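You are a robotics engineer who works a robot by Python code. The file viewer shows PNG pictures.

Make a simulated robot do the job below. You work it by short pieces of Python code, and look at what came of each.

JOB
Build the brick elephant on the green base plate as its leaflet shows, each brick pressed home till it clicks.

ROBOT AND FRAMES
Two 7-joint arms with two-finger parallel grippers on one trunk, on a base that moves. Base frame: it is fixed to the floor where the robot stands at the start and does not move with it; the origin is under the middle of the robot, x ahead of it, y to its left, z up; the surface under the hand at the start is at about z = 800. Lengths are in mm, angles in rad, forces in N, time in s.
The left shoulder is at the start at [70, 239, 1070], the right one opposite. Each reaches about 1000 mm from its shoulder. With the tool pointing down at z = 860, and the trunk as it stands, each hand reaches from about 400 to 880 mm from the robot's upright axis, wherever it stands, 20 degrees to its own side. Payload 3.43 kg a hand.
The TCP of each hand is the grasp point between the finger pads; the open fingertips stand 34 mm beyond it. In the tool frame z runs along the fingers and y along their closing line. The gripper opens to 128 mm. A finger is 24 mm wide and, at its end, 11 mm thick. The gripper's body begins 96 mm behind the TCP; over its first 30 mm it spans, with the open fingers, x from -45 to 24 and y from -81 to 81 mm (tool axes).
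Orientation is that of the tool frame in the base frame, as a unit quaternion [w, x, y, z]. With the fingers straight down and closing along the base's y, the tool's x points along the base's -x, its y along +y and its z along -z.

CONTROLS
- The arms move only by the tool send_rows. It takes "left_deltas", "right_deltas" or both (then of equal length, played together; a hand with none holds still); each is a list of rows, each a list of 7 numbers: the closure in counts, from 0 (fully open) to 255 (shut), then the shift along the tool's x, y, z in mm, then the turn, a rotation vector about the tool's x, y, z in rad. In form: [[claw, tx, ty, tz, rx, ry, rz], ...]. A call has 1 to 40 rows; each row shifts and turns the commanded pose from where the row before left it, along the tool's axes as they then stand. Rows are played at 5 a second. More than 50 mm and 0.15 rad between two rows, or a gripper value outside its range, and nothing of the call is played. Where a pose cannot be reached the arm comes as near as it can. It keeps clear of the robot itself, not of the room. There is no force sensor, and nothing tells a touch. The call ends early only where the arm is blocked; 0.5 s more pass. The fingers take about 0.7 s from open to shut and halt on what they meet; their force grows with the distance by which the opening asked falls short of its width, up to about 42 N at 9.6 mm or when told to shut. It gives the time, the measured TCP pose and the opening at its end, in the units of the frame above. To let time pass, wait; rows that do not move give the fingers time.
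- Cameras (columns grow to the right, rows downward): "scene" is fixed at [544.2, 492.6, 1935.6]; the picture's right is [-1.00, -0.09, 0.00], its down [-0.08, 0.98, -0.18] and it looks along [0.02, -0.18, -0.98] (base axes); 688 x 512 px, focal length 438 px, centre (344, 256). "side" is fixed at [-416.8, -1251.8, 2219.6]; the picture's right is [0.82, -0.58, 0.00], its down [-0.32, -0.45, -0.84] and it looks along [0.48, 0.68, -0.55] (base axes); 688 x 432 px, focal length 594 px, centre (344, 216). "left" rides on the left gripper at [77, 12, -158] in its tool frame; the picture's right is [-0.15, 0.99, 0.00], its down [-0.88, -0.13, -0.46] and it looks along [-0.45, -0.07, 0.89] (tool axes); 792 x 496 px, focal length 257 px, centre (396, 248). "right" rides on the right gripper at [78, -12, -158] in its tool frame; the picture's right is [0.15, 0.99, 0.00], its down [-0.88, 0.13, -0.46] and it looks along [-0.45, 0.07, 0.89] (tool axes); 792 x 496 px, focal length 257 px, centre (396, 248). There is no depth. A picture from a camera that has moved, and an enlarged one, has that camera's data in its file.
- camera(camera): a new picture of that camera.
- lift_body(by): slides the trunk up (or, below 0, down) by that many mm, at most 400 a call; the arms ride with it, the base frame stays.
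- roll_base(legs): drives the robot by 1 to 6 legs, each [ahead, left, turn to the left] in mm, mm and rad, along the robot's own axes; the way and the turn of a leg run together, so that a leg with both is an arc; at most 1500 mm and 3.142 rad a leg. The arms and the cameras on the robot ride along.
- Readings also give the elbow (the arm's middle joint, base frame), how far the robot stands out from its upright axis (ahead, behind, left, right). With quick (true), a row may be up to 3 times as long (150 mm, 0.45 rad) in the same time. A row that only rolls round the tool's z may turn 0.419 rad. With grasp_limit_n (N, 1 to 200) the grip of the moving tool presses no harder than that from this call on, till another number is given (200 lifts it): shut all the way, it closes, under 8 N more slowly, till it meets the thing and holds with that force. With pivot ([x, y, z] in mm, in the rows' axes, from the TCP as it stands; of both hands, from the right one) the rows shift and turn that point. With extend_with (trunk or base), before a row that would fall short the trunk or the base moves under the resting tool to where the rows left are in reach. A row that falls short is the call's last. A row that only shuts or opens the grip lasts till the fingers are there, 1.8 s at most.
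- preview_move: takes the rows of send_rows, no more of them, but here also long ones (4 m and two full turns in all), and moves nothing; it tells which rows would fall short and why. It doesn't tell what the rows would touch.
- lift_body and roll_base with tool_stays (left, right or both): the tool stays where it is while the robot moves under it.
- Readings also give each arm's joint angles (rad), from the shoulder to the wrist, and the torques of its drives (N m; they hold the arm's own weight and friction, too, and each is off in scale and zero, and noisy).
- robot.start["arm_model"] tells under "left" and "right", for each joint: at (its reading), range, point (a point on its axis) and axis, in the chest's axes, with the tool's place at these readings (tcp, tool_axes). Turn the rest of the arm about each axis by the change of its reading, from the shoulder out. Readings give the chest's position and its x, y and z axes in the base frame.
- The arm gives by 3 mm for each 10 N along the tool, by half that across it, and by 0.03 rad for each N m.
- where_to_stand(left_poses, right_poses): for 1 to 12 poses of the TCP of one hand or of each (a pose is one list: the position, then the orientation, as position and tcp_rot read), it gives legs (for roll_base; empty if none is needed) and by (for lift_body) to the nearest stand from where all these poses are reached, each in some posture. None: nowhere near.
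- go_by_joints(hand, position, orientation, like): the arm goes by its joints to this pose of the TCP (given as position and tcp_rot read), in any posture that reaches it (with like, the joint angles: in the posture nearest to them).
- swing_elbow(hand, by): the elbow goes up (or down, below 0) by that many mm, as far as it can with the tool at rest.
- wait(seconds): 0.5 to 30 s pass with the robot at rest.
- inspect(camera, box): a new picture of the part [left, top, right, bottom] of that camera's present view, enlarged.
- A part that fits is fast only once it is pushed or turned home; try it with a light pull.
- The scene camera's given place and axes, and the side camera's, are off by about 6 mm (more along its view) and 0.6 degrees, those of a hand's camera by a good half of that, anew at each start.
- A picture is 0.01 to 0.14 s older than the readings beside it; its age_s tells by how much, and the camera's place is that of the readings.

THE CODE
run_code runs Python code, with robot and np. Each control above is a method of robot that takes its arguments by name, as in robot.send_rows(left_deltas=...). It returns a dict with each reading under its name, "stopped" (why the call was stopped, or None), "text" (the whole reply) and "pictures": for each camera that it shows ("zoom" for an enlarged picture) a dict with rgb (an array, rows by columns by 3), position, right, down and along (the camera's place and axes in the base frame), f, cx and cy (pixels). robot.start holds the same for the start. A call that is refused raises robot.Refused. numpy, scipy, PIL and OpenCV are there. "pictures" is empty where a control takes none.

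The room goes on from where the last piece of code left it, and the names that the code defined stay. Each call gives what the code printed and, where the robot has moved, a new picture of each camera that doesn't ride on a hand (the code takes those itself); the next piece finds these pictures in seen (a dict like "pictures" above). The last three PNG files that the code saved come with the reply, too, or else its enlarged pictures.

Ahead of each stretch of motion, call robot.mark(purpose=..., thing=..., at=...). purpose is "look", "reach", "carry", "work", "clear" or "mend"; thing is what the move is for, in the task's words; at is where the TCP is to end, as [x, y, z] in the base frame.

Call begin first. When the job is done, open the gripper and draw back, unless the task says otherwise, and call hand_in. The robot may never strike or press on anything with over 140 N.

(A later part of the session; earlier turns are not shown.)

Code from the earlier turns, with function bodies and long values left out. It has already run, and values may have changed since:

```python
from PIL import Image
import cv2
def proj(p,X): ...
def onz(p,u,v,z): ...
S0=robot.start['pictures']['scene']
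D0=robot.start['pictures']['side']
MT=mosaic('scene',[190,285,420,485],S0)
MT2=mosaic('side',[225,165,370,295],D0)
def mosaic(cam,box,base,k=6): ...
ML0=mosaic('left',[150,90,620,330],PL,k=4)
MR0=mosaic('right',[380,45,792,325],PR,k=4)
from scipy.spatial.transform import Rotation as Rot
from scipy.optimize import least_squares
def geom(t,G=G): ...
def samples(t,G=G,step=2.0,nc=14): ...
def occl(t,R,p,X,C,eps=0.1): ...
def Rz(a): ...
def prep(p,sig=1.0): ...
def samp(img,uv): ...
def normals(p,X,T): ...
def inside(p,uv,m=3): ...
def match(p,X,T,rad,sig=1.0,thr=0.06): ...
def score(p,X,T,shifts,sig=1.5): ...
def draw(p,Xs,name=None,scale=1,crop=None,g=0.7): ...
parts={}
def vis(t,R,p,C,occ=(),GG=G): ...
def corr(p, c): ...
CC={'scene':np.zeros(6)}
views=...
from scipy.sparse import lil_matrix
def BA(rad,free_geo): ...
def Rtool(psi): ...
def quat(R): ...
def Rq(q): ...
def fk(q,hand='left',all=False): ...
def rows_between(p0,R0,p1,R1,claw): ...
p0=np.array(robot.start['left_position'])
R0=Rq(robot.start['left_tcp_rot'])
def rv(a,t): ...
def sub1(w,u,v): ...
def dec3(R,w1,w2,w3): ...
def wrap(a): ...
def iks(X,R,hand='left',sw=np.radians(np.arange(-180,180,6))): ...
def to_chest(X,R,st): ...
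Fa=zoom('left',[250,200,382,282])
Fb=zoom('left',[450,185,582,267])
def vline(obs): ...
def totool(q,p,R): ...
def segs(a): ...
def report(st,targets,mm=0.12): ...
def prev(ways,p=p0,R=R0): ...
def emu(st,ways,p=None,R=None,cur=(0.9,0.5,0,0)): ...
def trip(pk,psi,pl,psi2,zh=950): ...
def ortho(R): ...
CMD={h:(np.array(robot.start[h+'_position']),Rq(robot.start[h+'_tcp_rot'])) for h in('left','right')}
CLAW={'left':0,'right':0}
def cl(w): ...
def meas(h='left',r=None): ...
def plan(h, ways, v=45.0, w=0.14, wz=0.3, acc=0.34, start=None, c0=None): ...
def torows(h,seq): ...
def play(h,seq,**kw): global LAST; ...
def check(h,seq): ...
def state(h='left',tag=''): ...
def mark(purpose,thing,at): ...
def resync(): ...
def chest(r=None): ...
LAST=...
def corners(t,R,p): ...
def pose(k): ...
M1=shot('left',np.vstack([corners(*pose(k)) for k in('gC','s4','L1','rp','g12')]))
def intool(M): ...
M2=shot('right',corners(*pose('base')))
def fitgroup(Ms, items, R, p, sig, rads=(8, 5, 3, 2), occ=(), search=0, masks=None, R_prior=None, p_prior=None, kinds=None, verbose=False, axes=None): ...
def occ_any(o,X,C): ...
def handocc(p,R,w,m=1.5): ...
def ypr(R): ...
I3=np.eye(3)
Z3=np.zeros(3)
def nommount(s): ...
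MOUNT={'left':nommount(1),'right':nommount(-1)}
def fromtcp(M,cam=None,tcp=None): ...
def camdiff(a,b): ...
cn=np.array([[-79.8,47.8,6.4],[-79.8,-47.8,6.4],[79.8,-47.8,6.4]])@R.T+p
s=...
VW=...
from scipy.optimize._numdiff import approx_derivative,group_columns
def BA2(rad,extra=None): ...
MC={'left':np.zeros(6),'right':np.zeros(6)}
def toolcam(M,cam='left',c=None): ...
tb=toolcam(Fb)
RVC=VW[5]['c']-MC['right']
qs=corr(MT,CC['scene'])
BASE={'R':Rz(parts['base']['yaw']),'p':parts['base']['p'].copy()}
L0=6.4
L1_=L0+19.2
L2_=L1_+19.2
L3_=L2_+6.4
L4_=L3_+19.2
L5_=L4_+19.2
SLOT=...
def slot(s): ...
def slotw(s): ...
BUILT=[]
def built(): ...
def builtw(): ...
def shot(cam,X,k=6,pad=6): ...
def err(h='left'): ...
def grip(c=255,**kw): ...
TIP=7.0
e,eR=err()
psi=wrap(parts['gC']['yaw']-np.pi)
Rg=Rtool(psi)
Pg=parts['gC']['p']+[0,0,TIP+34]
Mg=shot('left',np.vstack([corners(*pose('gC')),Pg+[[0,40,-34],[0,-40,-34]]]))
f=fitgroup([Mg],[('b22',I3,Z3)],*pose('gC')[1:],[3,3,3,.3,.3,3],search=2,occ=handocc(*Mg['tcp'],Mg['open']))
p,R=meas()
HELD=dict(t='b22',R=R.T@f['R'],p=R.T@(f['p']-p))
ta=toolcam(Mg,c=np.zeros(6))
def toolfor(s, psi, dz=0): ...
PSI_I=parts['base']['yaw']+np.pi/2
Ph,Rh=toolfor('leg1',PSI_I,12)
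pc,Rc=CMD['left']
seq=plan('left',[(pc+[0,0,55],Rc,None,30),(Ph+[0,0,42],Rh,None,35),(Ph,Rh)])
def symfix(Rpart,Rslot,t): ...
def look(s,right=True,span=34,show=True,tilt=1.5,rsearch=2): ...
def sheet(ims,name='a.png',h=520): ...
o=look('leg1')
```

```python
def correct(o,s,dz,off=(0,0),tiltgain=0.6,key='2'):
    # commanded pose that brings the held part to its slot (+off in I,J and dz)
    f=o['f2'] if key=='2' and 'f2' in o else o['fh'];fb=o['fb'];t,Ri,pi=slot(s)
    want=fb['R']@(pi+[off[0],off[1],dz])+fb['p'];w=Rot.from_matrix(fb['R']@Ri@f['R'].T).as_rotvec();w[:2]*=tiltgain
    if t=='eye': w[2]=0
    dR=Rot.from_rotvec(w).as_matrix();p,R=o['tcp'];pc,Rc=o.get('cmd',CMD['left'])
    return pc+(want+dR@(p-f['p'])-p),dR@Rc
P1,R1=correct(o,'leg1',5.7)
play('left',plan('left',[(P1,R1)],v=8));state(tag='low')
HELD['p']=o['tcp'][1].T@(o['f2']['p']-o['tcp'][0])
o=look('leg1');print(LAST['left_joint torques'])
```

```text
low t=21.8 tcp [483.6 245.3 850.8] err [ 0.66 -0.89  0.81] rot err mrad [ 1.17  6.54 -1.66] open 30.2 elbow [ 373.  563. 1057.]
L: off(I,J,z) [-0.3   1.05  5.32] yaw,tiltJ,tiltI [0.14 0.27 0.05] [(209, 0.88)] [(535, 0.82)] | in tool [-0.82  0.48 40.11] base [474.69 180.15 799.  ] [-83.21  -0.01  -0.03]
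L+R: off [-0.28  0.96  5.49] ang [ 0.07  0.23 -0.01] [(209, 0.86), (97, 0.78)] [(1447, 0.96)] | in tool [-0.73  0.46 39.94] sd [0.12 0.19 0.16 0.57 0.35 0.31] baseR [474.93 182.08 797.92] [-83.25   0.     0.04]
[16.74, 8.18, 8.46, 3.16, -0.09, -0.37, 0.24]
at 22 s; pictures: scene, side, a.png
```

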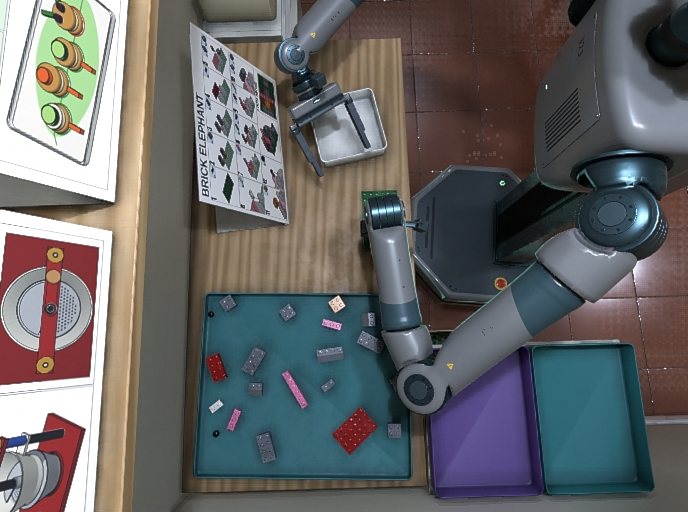

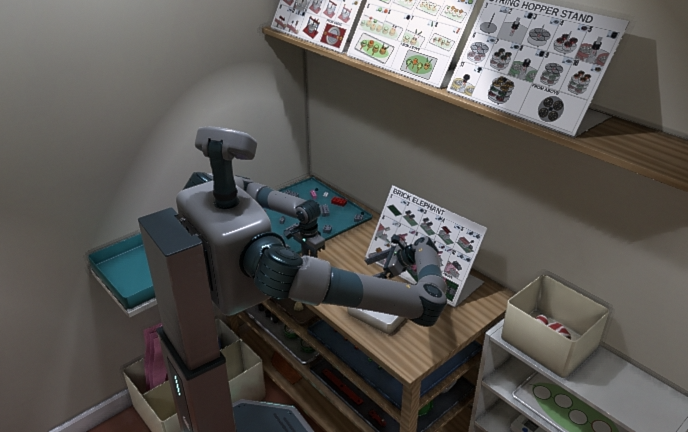

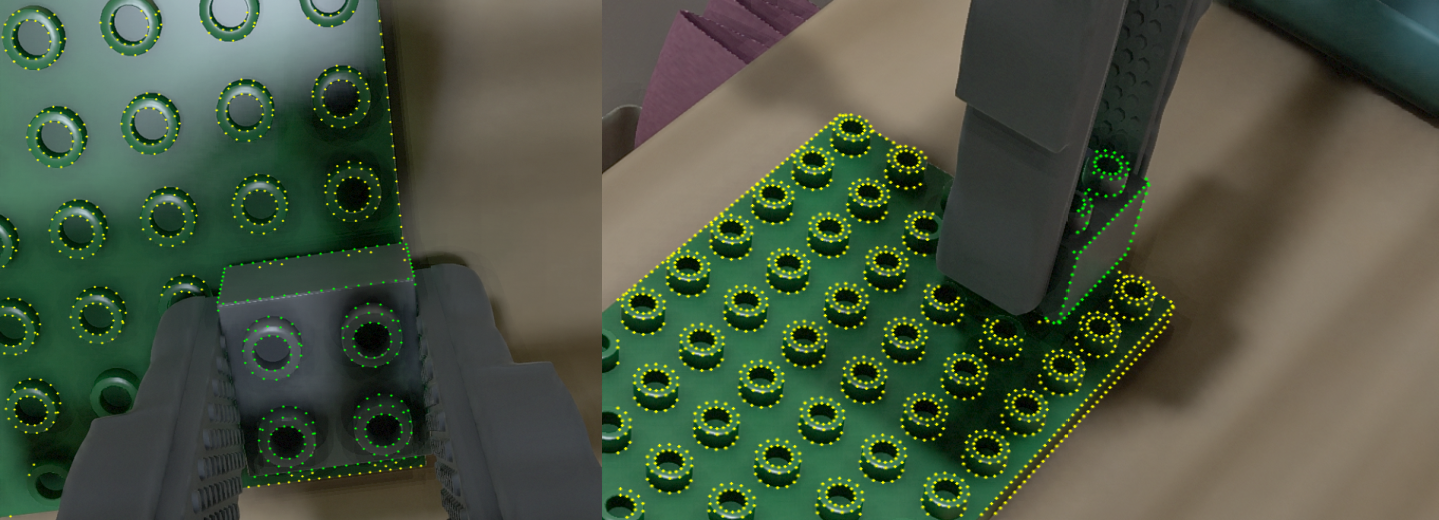

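```python
P1,R1=correct(o,'leg1',5.0,off=(0,0.15),tiltgain=0)
mark('work','grey 2x2 brick',P1-[0,0,5])
play('left',[(P1,R1,255),(P1-[0,0,1.5],R1,255),(P1-[0,0,3],R1,255)]);state(tag='touch');print(LAST['left_joint torques'])
o=look('leg1',show=False)
```

```text
touch t=22.7 tcp [481.7 245.9 848.8] err [-0.47  0.08  2.3 ] rot err mrad [ 1.18  6.54 -0.44] open 30.2 elbow [ 373.  559. 1060.]
[15.51, 8.43, 7.99, 2.19, -0.11, -0.28, 0.24]
L: off(I,J,z) [-0.06  0.17  3.27] yaw,tiltJ,tiltI [0.09 0.21 0.03] [(209, 0.85)] [(523, 0.88)] | in tool [-0.85  0.46 40.19] base [473.69 181.07 798.95] [-83.19  -0.    -0.02]
L+R: off [-0.04  0.05  3.51] ang [-0.02  0.16 -0.04] [(209, 0.85), (97, 0.93)] [(1448, 0.97)] | in tool [-0.73  0.44 39.95] sd [0.12 0.19 0.15 0.56 0.35 0.3 ] baseR [474.71 181.66 797.9 ] [-83.15   0.02   0.04]
at 23 s; pictures: scene, side, 191_zoom.png, 192_zoom.png, 194_zoom.png
```

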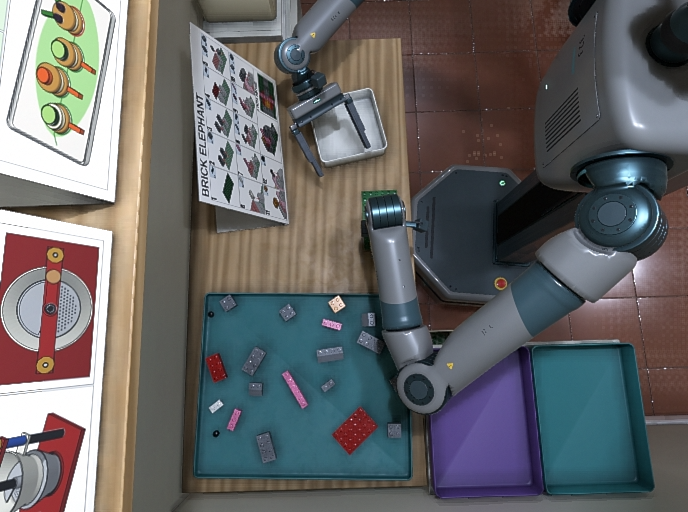

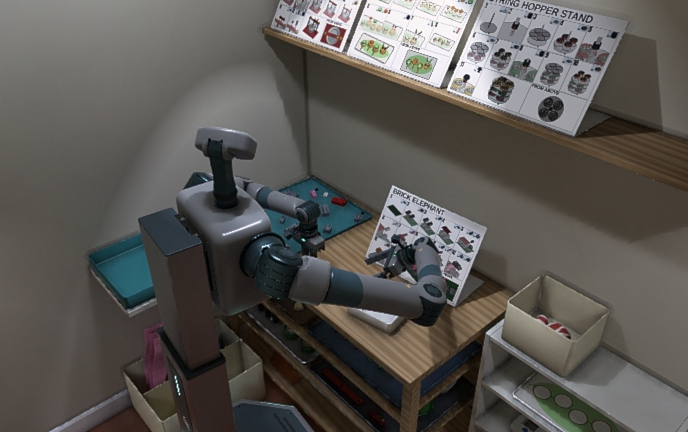

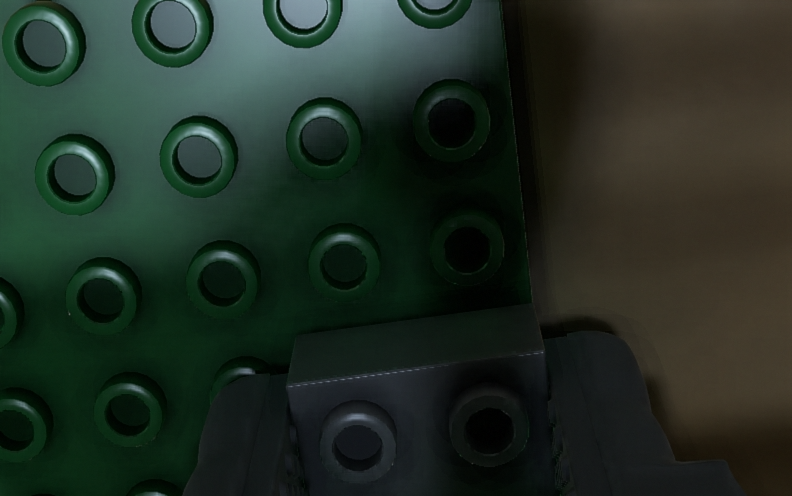

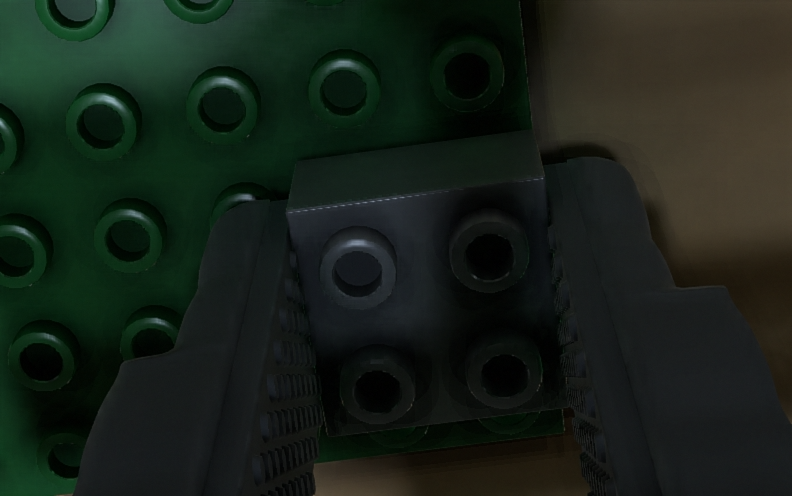

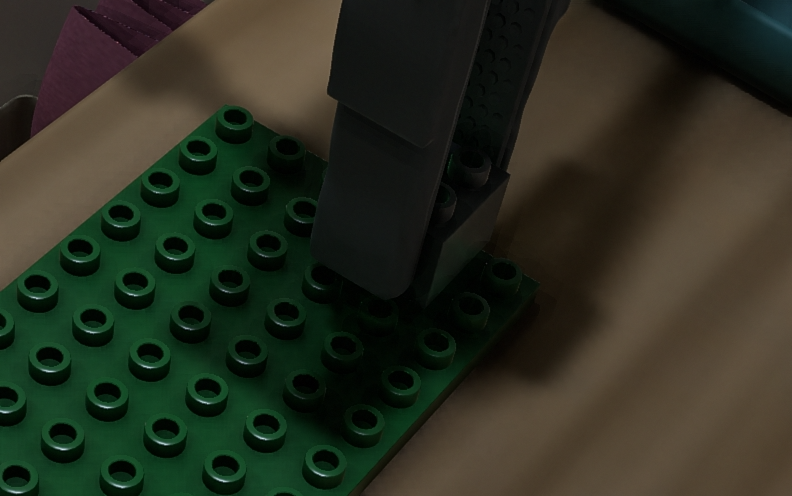

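```python
def down(d,step=2.5):
    pc,Rc=CMD['left'];n=int(np.ceil(abs(d)/step));play('left',[(pc-[0,0,d*(k+1)/n],Rc,CLAW['left']) for k in range(n)])
Pseat=CMD['left'][0]+[0,0,3-5.0];print('seat cmd',Pseat)
down(5);state(tag='p1');print(LAST['left_joint torques'])
o=look('leg1',right=False,show=False)
down(5);state(tag='p2');print(LAST['left_joint torques'])
o=look('leg1')
```

```text
seat cmd [482.17 245.82 844.5 ]
p1 t=23.5 tcp [481.3 245.6 845.4] err [-0.87 -0.22  3.9 ] rot err mrad [ 1.3   4.54 -0.45] open 30.2 elbow [ 370.  563. 1059.]
[13.54, 7.6, 5.91, 1.42, -0.39, -0.11, 0.25]
L: off(I,J,z) [-0.05  0.24 -0.13] yaw,tiltJ,tiltI [0.11 0.3  0.18] [(209, 0.89)] [(527, 0.86)] | in tool [-0.85  0.49 40.18] base [473.3  180.81 798.96] [-83.19  -0.    -0.03]
p2 t=24.1 tcp [481.3 245.6 845.4] err [-0.87 -0.22  8.9 ] rot err mrad [ 1.3   4.54 -0.45] open 30.2 elbow [ 370.  563. 1059.]
[10.69, 7.07, 4.53, -0.57, -0.39, 0.19, 0.25]
L: off(I,J,z) [-0.11  0.18 -0.02] yaw,tiltJ,tiltI [0.12 0.33 0.16] [(209, 0.88)] [(527, 0.85)] | in tool [-0.85  0.5  40.18] base [473.35 180.78 798.85] [-83.2   -0.    -0.02]
L+R: off [-0.05  0.07  0.21] ang [-0.    0.17  0.13] [(209, 0.85), (97, 0.91)] [(1449, 0.97)] | in tool [-0.73  0.45 39.95] sd [0.12 0.21 0.16 0.59 0.36 0.32] baseR [473.4  180.84 798.9 ] [-83.17  -0.02   0.05]
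at 24 s; pictures: scene, side, a.png
```

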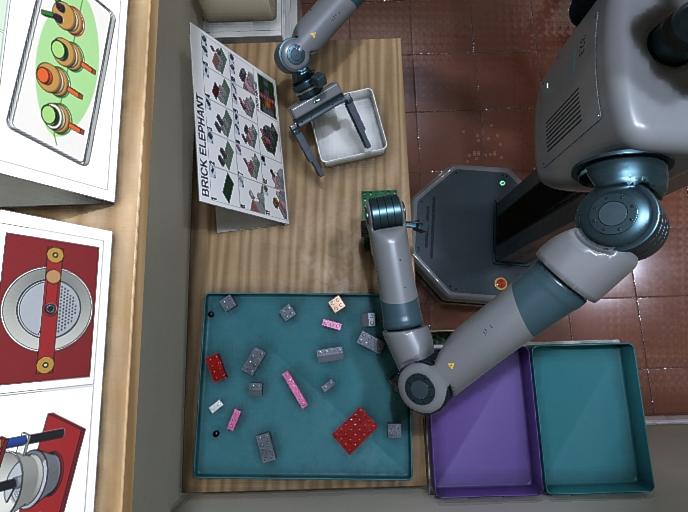

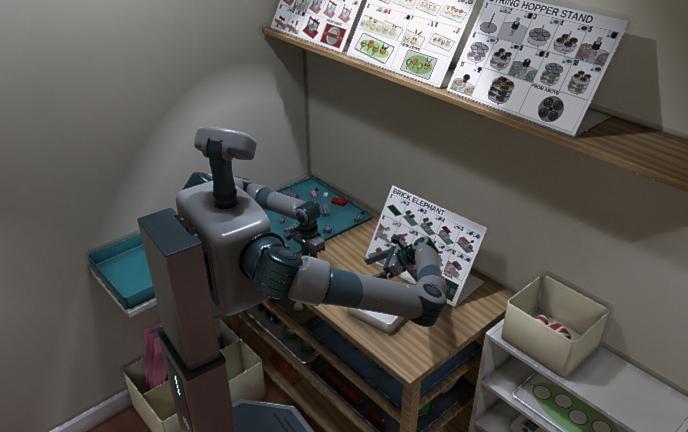

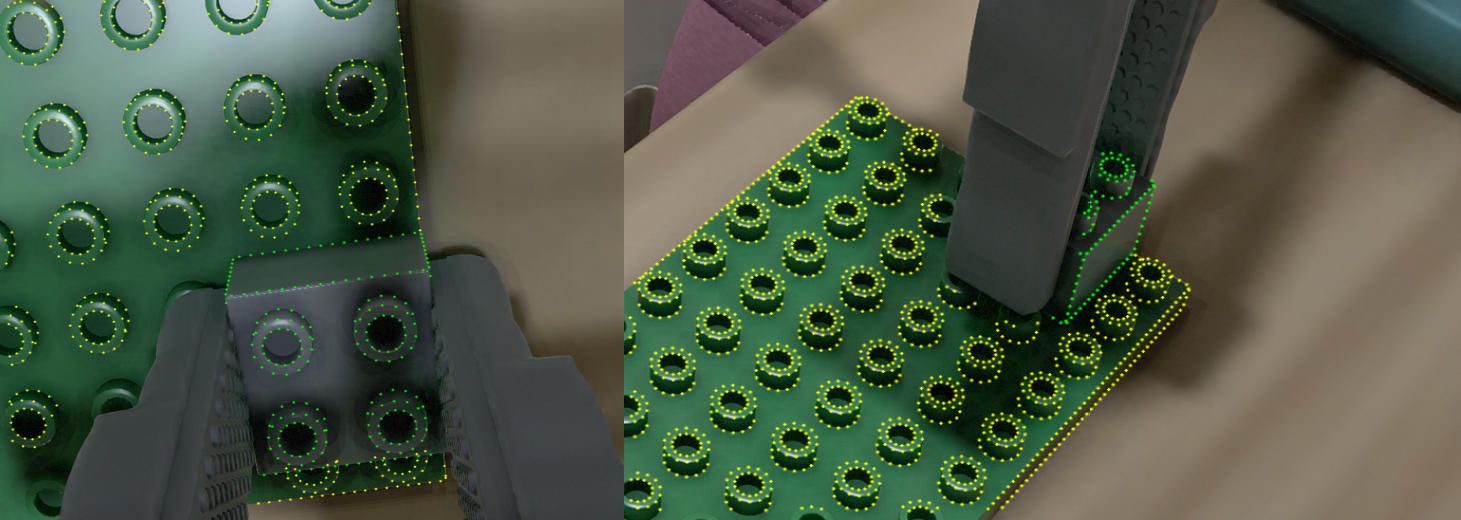

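```python
pc,Rc=CMD['left'];zs=meas()[0][2]
play('left',[(np.r_[pc[:2],z],Rc,255) for z in(pc[2]+4.5,zs,zs+2.5)]);state(tag='pull');print(LAST['left_joint torques'])
o=look('leg1')
```

```text
pull t=25.7 tcp [481.8 245.1 847.1] err [-0.37 -0.72 -0.8 ] rot err mrad [ 3.18  6.66 -0.44] open 30.2 elbow [ 372.  565. 1057.]
[16.88, 8.15, 8.7, 2.74, -0.08, -0.3, 0.27]
L: off(I,J,z) [-0.12  0.11  0.23] yaw,tiltJ,tiltI [0.1  0.4  0.01] [(209, 0.88)] [(525, 0.84)] | in tool [-0.85  0.48 40.19] base [473.84 180.33 800.27] [-83.19   0.02  -0.01]
L+R: off [-0.05  0.06  0.31] ang [-0.02  0.21 -0.04] [(209, 0.87), (97, 0.92)] [(1430, 0.96)] | in tool [-0.79  0.41 40.1 ] sd [0.12 0.21 0.15 0.58 0.34 0.3 ] baseR [474.24 181.29 801.84] [-83.12   0.08  -0.04]
at 26 s; pictures: scene, side, a.png
```

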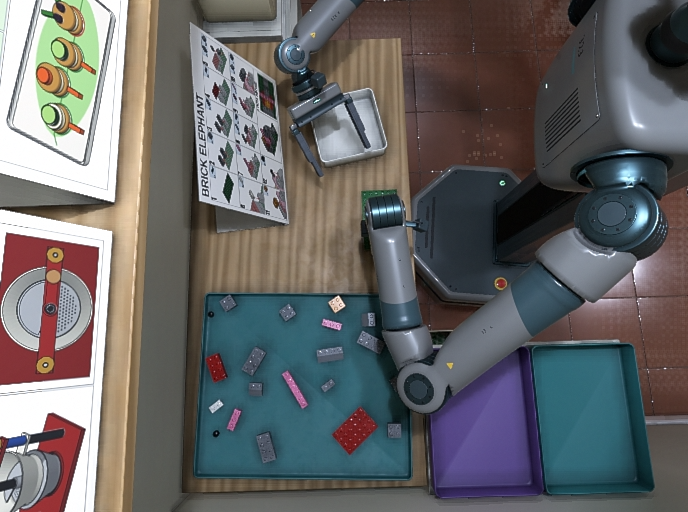

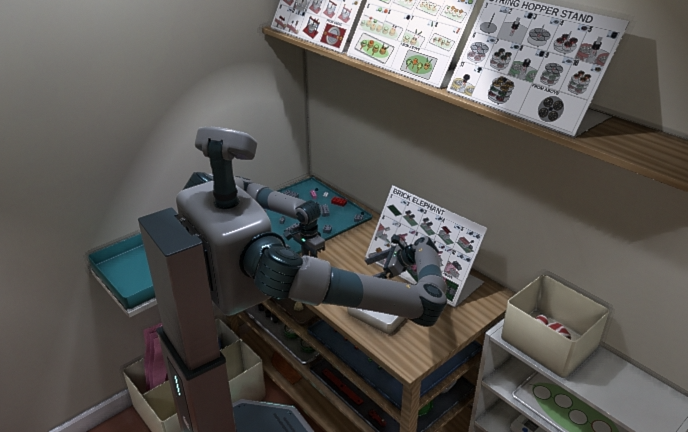

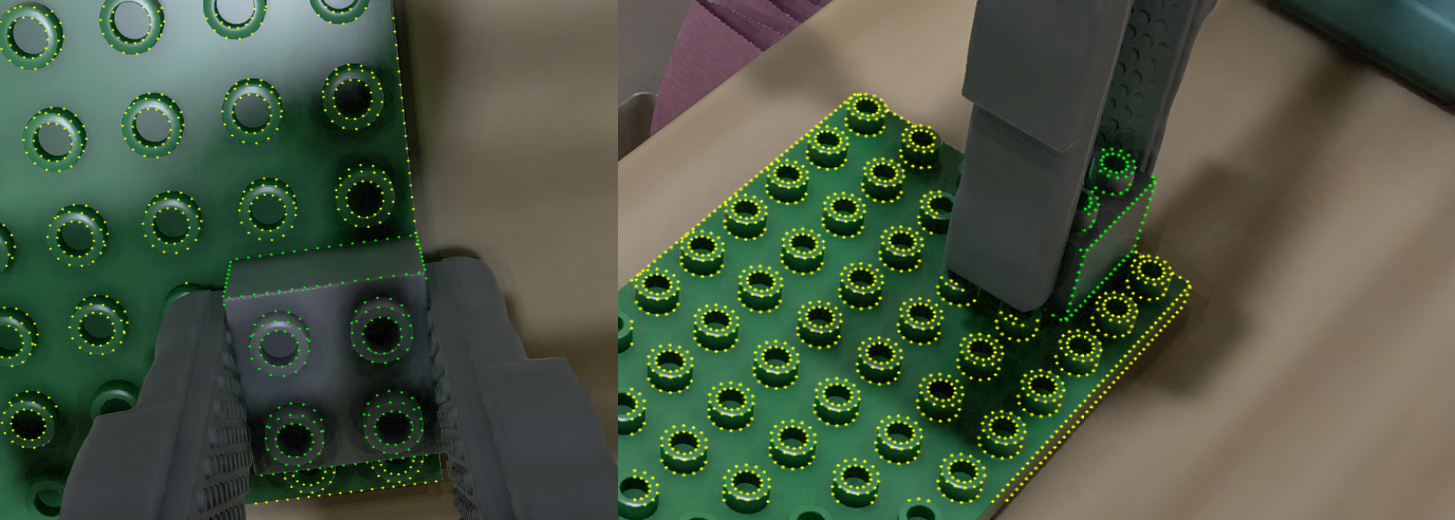

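```python
RIM=[(onz(qs,*a,818.5)[:2],onz(qs,*b,818.5)[:2]) for a,b in(((130,64),(1200,70)),((104,90),(50,1100)),((1310,600),(1320,1130)),((60,1146),(1300,1157)))]
INTRAY=[k for k in parts if k not in('base','gC')]
def fingerroom(k,psi,w,P=None):
    P=parts[k]['p'] if P is None else P;R=Rtool(psi)
    F=np.array([[x,s*y,0] for s in(-1,1) for x in np.linspace(-12,12,9) for y in np.linspace(w/2,w/2+11,4)])@R.T+P;out={}
    for j in INTRAY:
        if j==k: continue
        t,Rj,pj=pose(j);a,b,*_=geom(t);L=np.abs((F-pj)@Rj)[:,:2]-[a,b];out[j]=np.linalg.norm(np.maximum(L,0),axis=1).min()
    for i,(a,b) in enumerate(RIM):
        n=np.array([-(b-a)[1],(b-a)[0]]);n/=np.linalg.norm(n);n*=np.sign(n@(np.array([640,600])-a));out['rim%d'%i]=((F[:,:2]-a)@n).min()
    return {j:round(float(v),1) for j,v in out.items() if v<15}
def adopt(o,z=None):
    fb=o['fb'];BASE['p'][:2]=fb['p'][:2];BASE['R']=Rz(np.radians(ypr(fb['R'])[0]))
def psiI(): return np.radians(ypr(BASE['R'])[0])+np.pi/2
def topz(): return max(p[2]+geom(t)[2]+4.5 for t,R,p in builtw())
ZS=[zs]
def release_rows(s,w,what):
    # set the model down again and open the fingers
    pc,Rc=CMD['left'];P=np.r_[pc[:2],ZS[0]-1.0]
    mark('clear',what,P+[0,0,40])
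    play('left',[(P,Rc,255),(P,Rc,255),(P,Rc,cl(w))])
    if s not in BUILT: BUILT.append(s)
def fetch(k,psi,w,what,tip=7.0,off=(0,0),hover=0,lean=None,zc=None):
    pc,Rc=CMD['left'];Rg=Rtool(psi) if lean is None else lean@Rtool(psi)
    Pg=parts[k]['p']+[0,0,tip]+Rtool(psi)@[off[0],off[1],0]-34*Rg[:,2];print('room',fingerroom(k,psi,w,Pg+34*Rg[:,2]))
    zc=zc or max(topz()+34+18,885);Pe=Pg+[0,0,hover-0.9]
    ways=[(np.r_[pc[:2],max(zc+12,pc[2]+35)],Rc,CLAW['left'],22),(np.r_[Pg[:2],max(900,Pe[2]+25)],Rg,cl(w),28),(Pe,Rg,cl(w))]
    seq=plan('left',ways);c=check('left',seq);assert c.startswith('every'),c
    mark('reach',what,Pg);play('left',seq);state(tag='at '+k);PICK.update(k=k,Pg=Pg,Rg=Rg,off=off,tip=tip)
    return seepart(k)
PICK={}
def seepart(k,show=False):
    t,Rk,pk=pose(k);p,R=meas();w=LAST['left_opening']
    M=shot('left',np.vstack([corners(t,Rk,pk),p+np.array([[x,s*(w/2+14),34] for s in(-1,1) for x in(-12,20)])@R.T]))
    f=fitgroup([M],[(t,I3,Z3)],Rk,pk,[3,3,1,.2,.2,3 if t!='eye' else .01],search=3.2,occ=handocc(p,R,w))
    d=R.T@(f['p']-p);a=wrap(4*(np.radians(ypr(f['R'])[0])-np.arctan2(-R[1,0],-R[0,0])))/4
    print(k,'seen',f['p'],f['info'],'in tool',d,'yaw off %.2f'%np.degrees(a))
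    PICK.update(f=f,d=d,a=a,tcp=(p,R),im=draw(M,f['X'],g=0.6),M=M)
    if show: sheet([PICK['im']])
    return d,a
def take(limit=None):
    k=PICK['k'];f=PICK['f'];p,R=PICK['tcp'];t=parts[k]['t']
    grip(255,**({} if limit is None else dict(grasp_limit_n=limit)));print('opening',LAST['left_opening'])
    HELD.update(t=t,R=R.T@(Rz(-PICK['a']) if t!='eye' else I3)@f['R'],p=np.array([PICK['d'][0],0.45,PICK['d'][2]-0.3]));INTRAY.remove(k)
def carry(s,psi,what,dz=13,off=(0,0),zc=None,**kw):
    pc,Rc=CMD['left'];Ph,Rh=toolfor(s,psi,dz-0.9);Ph=Ph+BASE['R']@[off[0],off[1],0]
    zc=zc or max(topz()+HELD['p'][2]+14,Ph[2]+25)
    seq=plan('left',[(np.r_[pc[:2],max(pc[2]+58,zc-15)],Rc,None,25),(np.r_[Ph[:2],zc+12],Rh,None,20),(Ph+[0,0,8],Rh),(Ph,Rh)])
    seq=seq[:-1]+[(0.5*(seq[-2][0]+Ph),Rh,seq[-1][2]),seq[-1]]
    c=check('left',seq);assert c.startswith('every'),c
    mark('carry',what,Ph-[0,0,dz]);play('left',seq);state(tag='hover')
    o=look(s,**kw);keep(o);return o
def keep(o):
    p,R=o['tcp'];f=o.get('f2',o['fh']);HELD.update(p=R.T@(f['p']-p),R=R.T@f['R']);adopt(o)
adopt(o);release_rows('leg1',42,'grey 2x2 brick')
d,a=fetch('gB',wrap(parts['gB']['yaw']+np.pi),44,'grey 2x2 brick')
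assert abs(d[1])<2.5 and abs(d[0])<3 and abs(a)<0.05
take();o=carry('leg2',psiI(),'grey 2x2 brick',off=(0,-3.5))
```

```text
room {'rim0': 8.4}
at gB t=29.6 tcp [695.1 445.1 843.5] err [ 0.94  0.65 -0.88] rot err mrad [-3.27  3.05  1.76] open 44.1 elbow [ 384.  586. 1102.]
gB seen [694.23 445.15 803.68] [(238, 0.92)] in tool [ 0.45  0.63 39.82] yaw off -0.22
opening 30.7
hover t=33.3 tcp [447.5 240.9 856.6] err [ 0.1  -0.27 -0.55] rot err mrad [3.87 2.23 1.3 ] open 30.7 elbow [ 367.  567. 1052.]
L: off(I,J,z) [ 2.3  -4.47 12.06] yaw,tiltJ,tiltI [-0.47  0.24  0.09] [(209, 0.81)] [(396, 0.84)] | in tool [ 0.79  0.49 39.4 ] base [474.51 182.74 798.74] [-82.9   0.    0. ]
L+R: off [ 2.3  -4.54 12.27] ang [-0.51  0.24  0.19] [(210, 0.82), (101, 0.58)] [(1391, 0.51)] | in tool [ 0.86  0.49 39.19] sd [0.12 0.17 0.15 0.51 0.36 0.35] baseR [474.3  182.12 799.32] [-82.84   0.04   0.06]
at 33 s; pictures: scene, side, a.png
```

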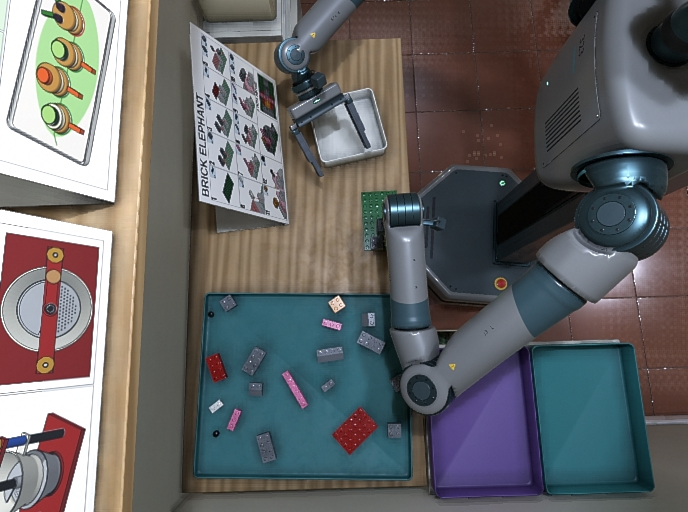

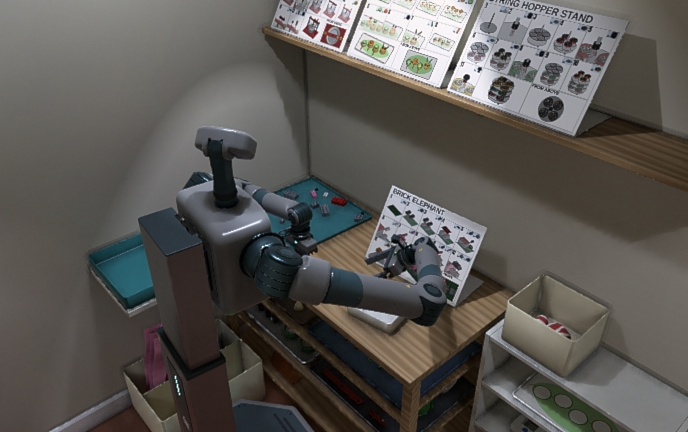

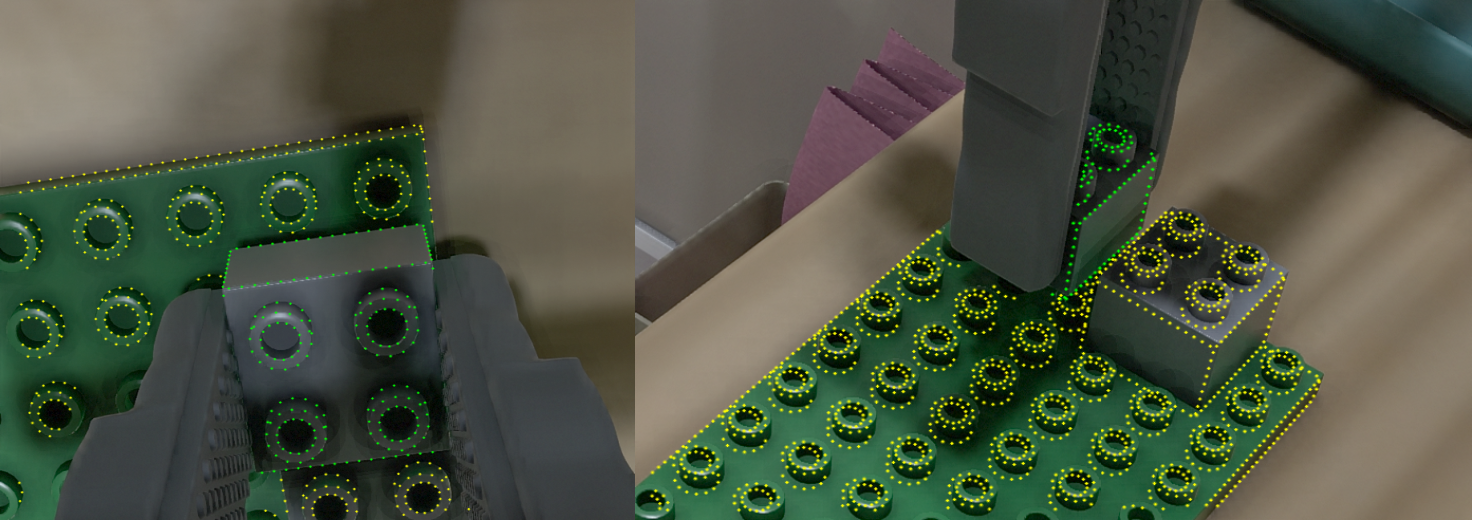

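```python
import inspect as _i
def fitgroup(Ms,items,R,p,sig,rads=(8,5,3,2),occ=(),search=0,kinds=None,axes=None,plane='xy'):
    R=R.copy();p=np.array(p,float);Rp=R.copy();pp=p.copy();A=np.eye(3) if axes is None else axes
    sg=np.r_[sig[:3],np.radians(sig[3:])];data=[]
    for iv,M in enumerate(Ms):
        W=[(t,R@Ri,R@pi+p) for t,Ri,pi in items];XX=[];TT=[];KK=[]
        for i,wi in enumerate(W):
            X,T,K=samples(wi[0]);X=X@wi[1].T+wi[2];T=T@wi[1].T
            m=inside(M,proj(M,X),6)&(((X-M['position'])@M['along'])>20);X,T,K=X[m],T[m],K[m]
            if not len(X): continue
            m=~occl(*wi,X,M['position'])
            for o in W[:i]+W[i+1:]+list(occ):
                if m.any(): idx=np.where(m)[0];m[idx]&=~occ_any(o,X[idx],M['position'])
            if kinds is not None: m&=np.isin(K,kinds)
            XX.append(X[m]);TT.append(T[m]);KK.append(K[m])
        X=np.vstack(XX);data.append(((X-p)@R,np.vstack(TT)@R,np.concatenate(KK)))
    if search:
        X,T,K=data[0];k=np.random.RandomState(0).permutation(len(X))[:600];B=A
        if plane=='view':
            v=(X@R.T+p).mean(0)-Ms[0]['position'];v/=np.linalg.norm(v);a=np.cross(v,[0,0,1.]);a/=np.linalg.norm(a);B=np.stack([a,np.cross(v,a),v],1)
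        g=np.arange(-search,search+.01,0.4);sh=np.array([[x,y,0] for x in g for y in g])@B.T
        p=p+sh[score(Ms[0],X[k]@R.T+p,T[k]@R.T,sh,1.5).argmax()]
    for rad in rads:
        ob=[]
        for M,(X,T,K) in zip(Ms,data):
            if len(X)==0: ob.append(None);continue
            uv,n,w=match(M,X@R.T+p,T@R.T,rad);ob.append((uv,n,w*np.choose(K,[1,1,.6,.6,.3])))
        def f(x):
            R1=Rot.from_rotvec(A@x[3:]).as_matrix()@R;p1=p+A@x[:3];r=[]
            for M,(X,T,K),o_ in zip(Ms,data,ob):
                if o_ is None: continue
                uv,n,w=o_;e=((proj(M,X@R1.T+p1)-uv)*n).sum(1);r.append(0.35*w*e/np.sqrt(1+(e/(0.5*rad))**2))
            r.append(np.r_[A.T@(p1-pp),A.T@Rot.from_matrix(R1@Rp.T).as_rotvec()]/sg);return np.concatenate(r)
        s=least_squares(f,np.zeros(6),x_scale=[1,1,1,.02,.02,.02],max_nfev=8)
        R=Rot.from_rotvec(A@s.x[3:]).as_matrix()@R;p=p+A@s.x[:3]
    info=[]
    for M,(X,T,K),o_ in zip(Ms,data,ob):
        if o_ is None: info.append((0,0));continue
        uv,n,w=o_;e=((proj(M,X@R.T+p)-uv)*n).sum(1);info.append((len(X),round(float(np.mean((w>0)&(np.abs(e)<1.2))),2)))
    return dict(R=R,p=p,X=[d[0]@R.T+p for d in data],info=info,sd=np.sqrt(np.diag(np.linalg.inv(s.jac.T@s.jac)))*[1,1,1,57.3,57.3,57.3])
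def look(s,right=True,span=34,show=True,tilt=1.5,hsearch=1.2):
    t,Rs,ps=slotw(s);p,R=meas();hp=p+R@HELD['p'];hR=symfix(R@HELD['R'],Rs,t);eye=t=='eye'
    X=np.vstack([corners(t,hR,hp),corners(t,Rs,ps),ps+np.array([[x,y,0] for x in(-span-12,span*.8) for y in(-span,span)])@Rz(np.arctan2(-R[1,0],-R[0,0])).T])
    ML=shot('left',X);oc=handocc(p,R,ML['open'])
    fh=fitgroup([ML],[(t,I3,Z3)],hR,hp,[2,1,1,tilt,tilt,.01 if eye else 1.5],occ=oc+builtw(),search=hsearch,axes=R,rads=(6,4,3,2))
    oh=oc+[(t,fh['R'],fh['p'])]
    fb=fitgroup([ML],built(),BASE['R'],BASE['p'],[3,3,1.5,.15,.15,1],occ=oh,search=3.6,rads=(8,5,3),plane='view')
    fb=fitgroup([ML],built(),fb['R'],fb['p'],[3,3,1.5,.15,.15,1],occ=oh,rads=(3,2))
    rel=lambda fh,fb:(fb['R'].T@(fh['p']-fb['p'])-slot(s)[2],ypr(fb['R'].T@fh['R']@slot(s)[1].T))
    d,a=rel(fh,fb);print(' L: off',d,'ang',a,fh['info'],fb['info'],'base',fb['p'],'%.2f'%ypr(fb['R'])[0])
    out=dict(ML=ML,fh=fh,fb=fb,d=d,a=a,tcp=(p,R),cmd=CMD['left']);ims=[draw(ML,fh['X']+fb['X'],g=0.6)]
    if right:
        X=np.vstack([corners(t,hR,hp),corners(t,Rs,ps),ps+np.array([[x,y,0] for x in(-span,span) for y in(-span,span)]),ps*[1,1,0]+[0,0,BASE['p'][2]]])
        MR=corr(shot('right',X),RVC)
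        gb=fitgroup([MR],built(),fb['R'],fb['p'],[2,2,2,.2,.2,.5],occ=oh,search=4.4,rads=(5,3,2),plane='view')
        T=fb['R']@gb['R'].T;MR2=dict(MR);MR2.update(position=T@(MR['position']-gb['p'])+fb['p'],right=T@MR['right'],down=T@MR['down'],along=T@MR['along'])
        W=[(tt,fb['R']@Ri,fb['R']@pi+fb['p']) for tt,Ri,pi in built()]
        f2=fitgroup([ML,MR2],[(t,I3,Z3)],fh['R'],fh['p'],[2,2,2,tilt*1.5,tilt*1.5,.01 if eye else 2],occ=oc+W,axes=R,rads=(6,4,3,2))
        d,a=rel(f2,fb);print(' L+R: off',d,'ang',a,f2['info'],gb['info'],'in tool',R.T@(f2['p']-p),'baseR z %.1f'%gb['p'][2])
        out.update(MR=MR2,gb=gb)
        if gb['info'][0][1]>0.7: out.update(f2=f2,d=d,a=a)
        ims.append(draw(MR2,[f2['X'][1],(gb['X'][0]-gb['p'])@T.T+fb['p']],g=0.6))
    out['ims']=ims
    if show: sheet(ims)
    return out
def sheet(ims,name='a.png',h=440):
    ims=[cv2.resize(i,(int(i.shape[1]*h/i.shape[0]),h),interpolation=cv2.INTER_AREA) for i in ims];Image.fromarray(np.hstack(ims)).save(name)
o=look('leg2');keep(o)
def lower(o,s,dz=5.7,off=(0,0),**kw):
    P1,R1=correct(o,s,dz,off);pc,Rc=CMD['left'];h=pc[2]-P1[2];c=CLAW['left']
    play('left',[(P1+[0,0,h*x],R1,c) for x in(0.8,0.5,0.2,0)]);o=look(s,**kw);keep(o);return o
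o=lower(o,'leg2',off=(0,-0.3))
```

```text
L: off [ 2.32 -4.51 12.17] ang [-0.52  0.27  0.13] [(211, 0.82)] [(380, 0.84)] base [474.57 182.79 798.71] -82.85
 L+R: off [ 2.33 -4.54 12.23] ang [-0.52  0.22  0.09] [(210, 0.8), (101, 0.87)] [(1396, 0.95)] in tool [ 0.85  0.48 39.27] baseR z 799.6
 L: off [-0.79  0.47  5.46] ang [-0.09  0.16 -0.21] [(210, 0.83)] [(392, 0.75)] base [473.06 181.83 798.46] -82.79
 L+R: off [-0.81  0.35  5.95] ang [-0.05  0.13  0.25] [(210, 0.78), (74, 0.78)] [(1434, 0.96)] in tool [ 0.92  0.52 38.88] baseR z 799.6
at 34 s; pictures: scene, side, a.png
```

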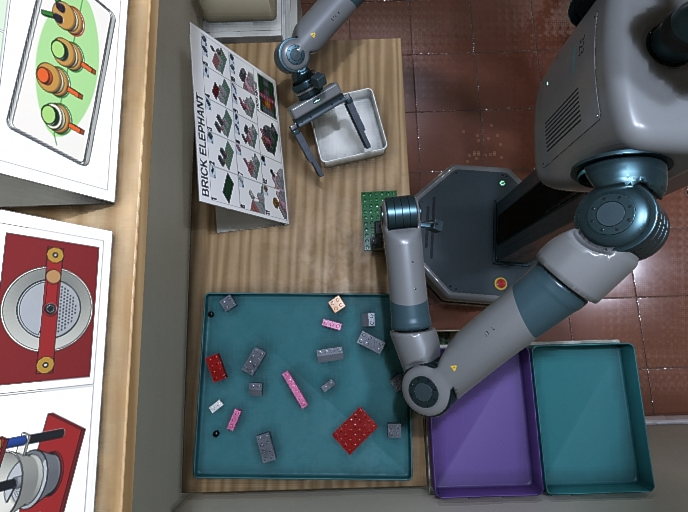

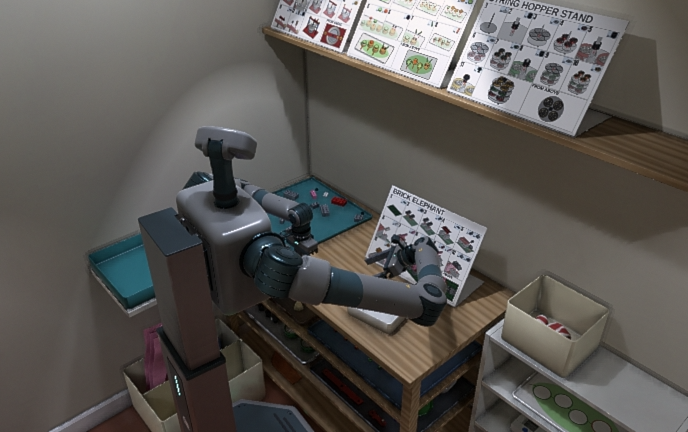

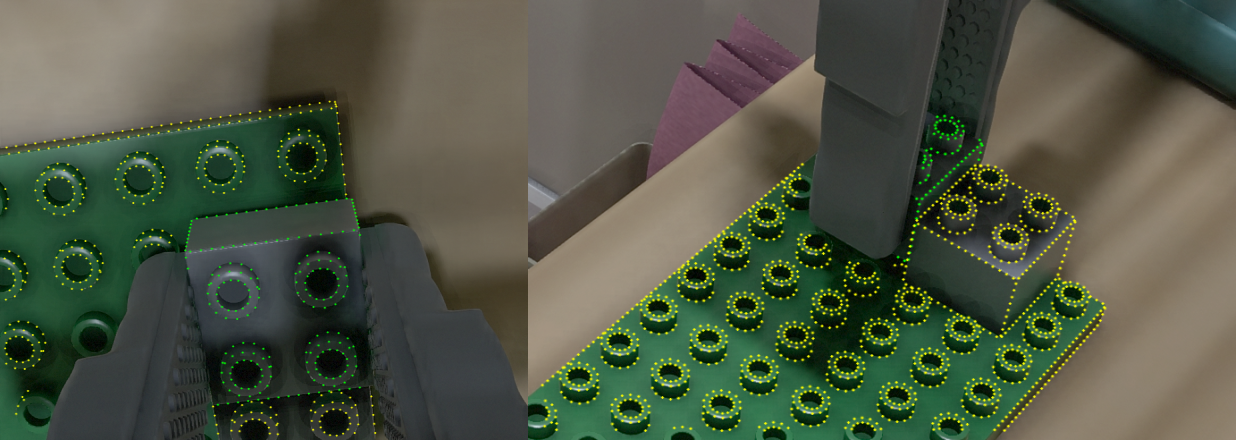

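```python
def press(o,s,what,depth=7.5,off=(0,0),pull=3.0,**kw):
    Ps,R1=correct(o,s,0,off,tiltgain=0);pc,Rc=CMD['left'];h=pc[2]-Ps[2];c=CLAW['left']
    mark('work',what,Ps)
    zz=[h-0.3,min(h-1,4.2),2.5]+list(np.linspace(2.5,-depth,int(np.ceil((depth+2.5)/2.6))+1)[1:])
    play('left',[(Ps+[0,0,z],R1,c) for z in zz]);state(tag='pressed');zp=meas()[0][2]
    ZS[0]=Ps[2]+0.7;print('   height over expected seat %.1f'%(zp-Ps[2]))
    if pull:
        play('left',[(Ps+[0,0,z],R1,c) for z in(-depth*0.5,0,pull)]);print('   pull rise %.1f'%(meas()[0][2]-zp))
    o=look(s,**kw);adopt(o);return o
def ok(o): return abs(o['d'][2])<0.9 and np.abs(o['d'][:2]).max()<0.7
o=press(o,'leg2','grey 2x2 brick');print(ok(o))
```

```text
pressed t=36.0 tcp [450.5 242.1 844.3] err [-0.6  -1.17  7.13] rot err mrad [3.98 5.43 1.31] open 30.7 elbow [ 362.  570. 1051.]
   height over expected seat -0.4
   pull rise 1.8
 L: off [-0.21 -0.06  0.84] ang [-0.08  0.47  0.  ] [(211, 0.88)] [(376, 0.73)] base [472.96 182.3  799.6 ] -82.75
 L+R: off [-0.12  0.12  0.29] ang [-0.19  0.28 -0.23] [(211, 0.83), (71, 0.8)] [(1446, 0.95)] in tool [ 0.61  0.44 39.86] baseR z 800.3
True
at 37 s; pictures: scene, side, a.png
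```

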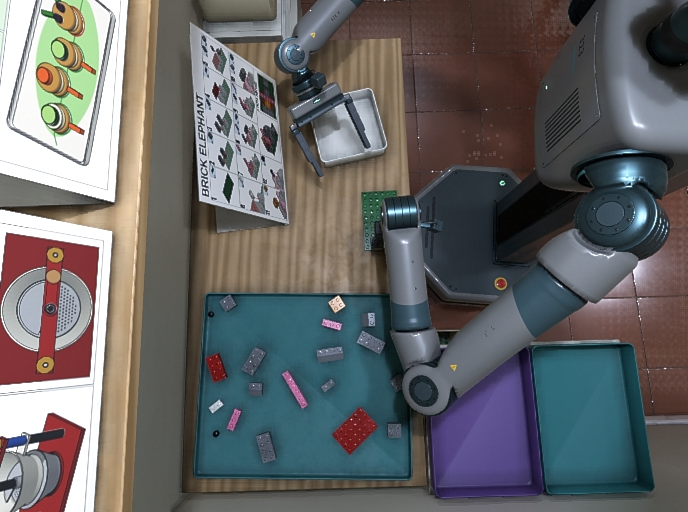

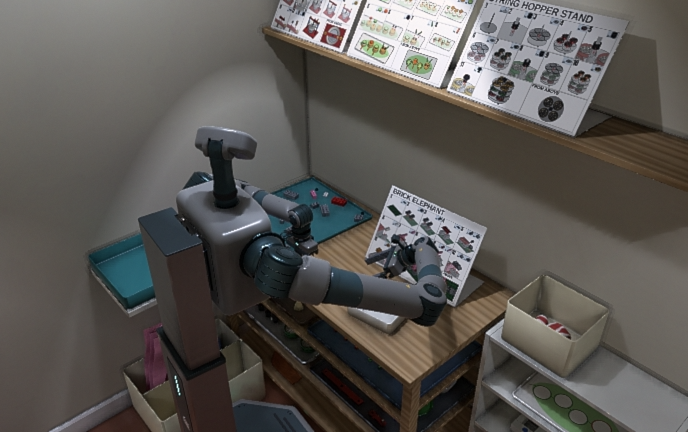

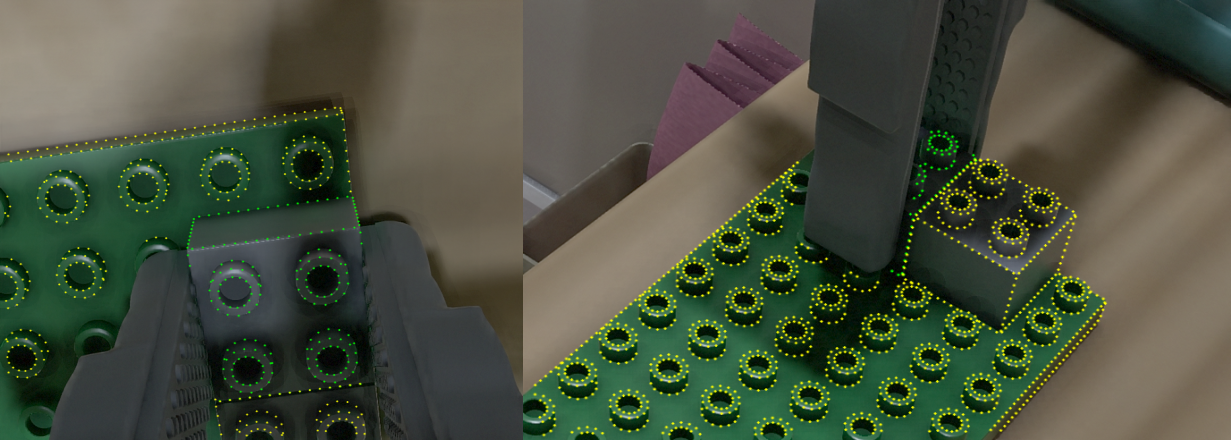

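```python
release_rows('leg2',42,'grey 2x2 brick')
d,a=fetch('gE',wrap(parts['gE']['yaw']+np.pi),44,'grey 2x2 brick',tip=8.5)
assert abs(d[1])<2.5 and abs(d[0])<3 and abs(a)<0.05
take();o=carry('leg3',psiI(),'grey 2x2 brick',show=False)
assert np.abs(o['d'][:2]).max()<4 and 'f2' in o
o=lower(o,'leg3')
```

```text
room {}
at gE t=41.6 tcp [409.5 704.7 844. ] err [-0.45  0.27 -1.88] rot err mrad [ 1.77  6.07 -1.66] open 43.6 elbow [ 132.  713. 1278.]
gE seen [408.72 703.68 803.14] [(238, 0.82)] in tool [ 0.62 -1.05 40.86] yaw off 0.16
opening 30.4
hover t=46.0 tcp [490.3 182.8 857.7] err [ 0.8  -1.15 -0.5 ] rot err mrad [-3.99 -0.25 -4.53] open 30.4 elbow [ 427.  518. 1066.]
 L: off [-2.98  0.25 10.95] ang [-0.8   0.16  0.43] [(209, 0.85)] [(813, 0.43)] base [473.68 178.14 799.54] -82.88
 L+R: off [-3.15 -0.04 11.91] ang [-0.52  0.42  0.6 ] [(210, 0.72), (98, 0.6)] [(1586, 0.55)] in tool [ 1.11  0.74 39.84] baseR z 797.7
Traceback (most recent call last):
  File "code37", line 6, in <module>
    assert np.abs(o['d'][:2]).max()<4 and 'f2' in o
           ^^^^^^^^^^^^^^^^^^^^^^^^^^^^^^^^^^^^^^^^
AssertionError
at 46 s; pictures: scene, side, 257_zoom.png, 258_zoom.png, 260_zoom.png
```

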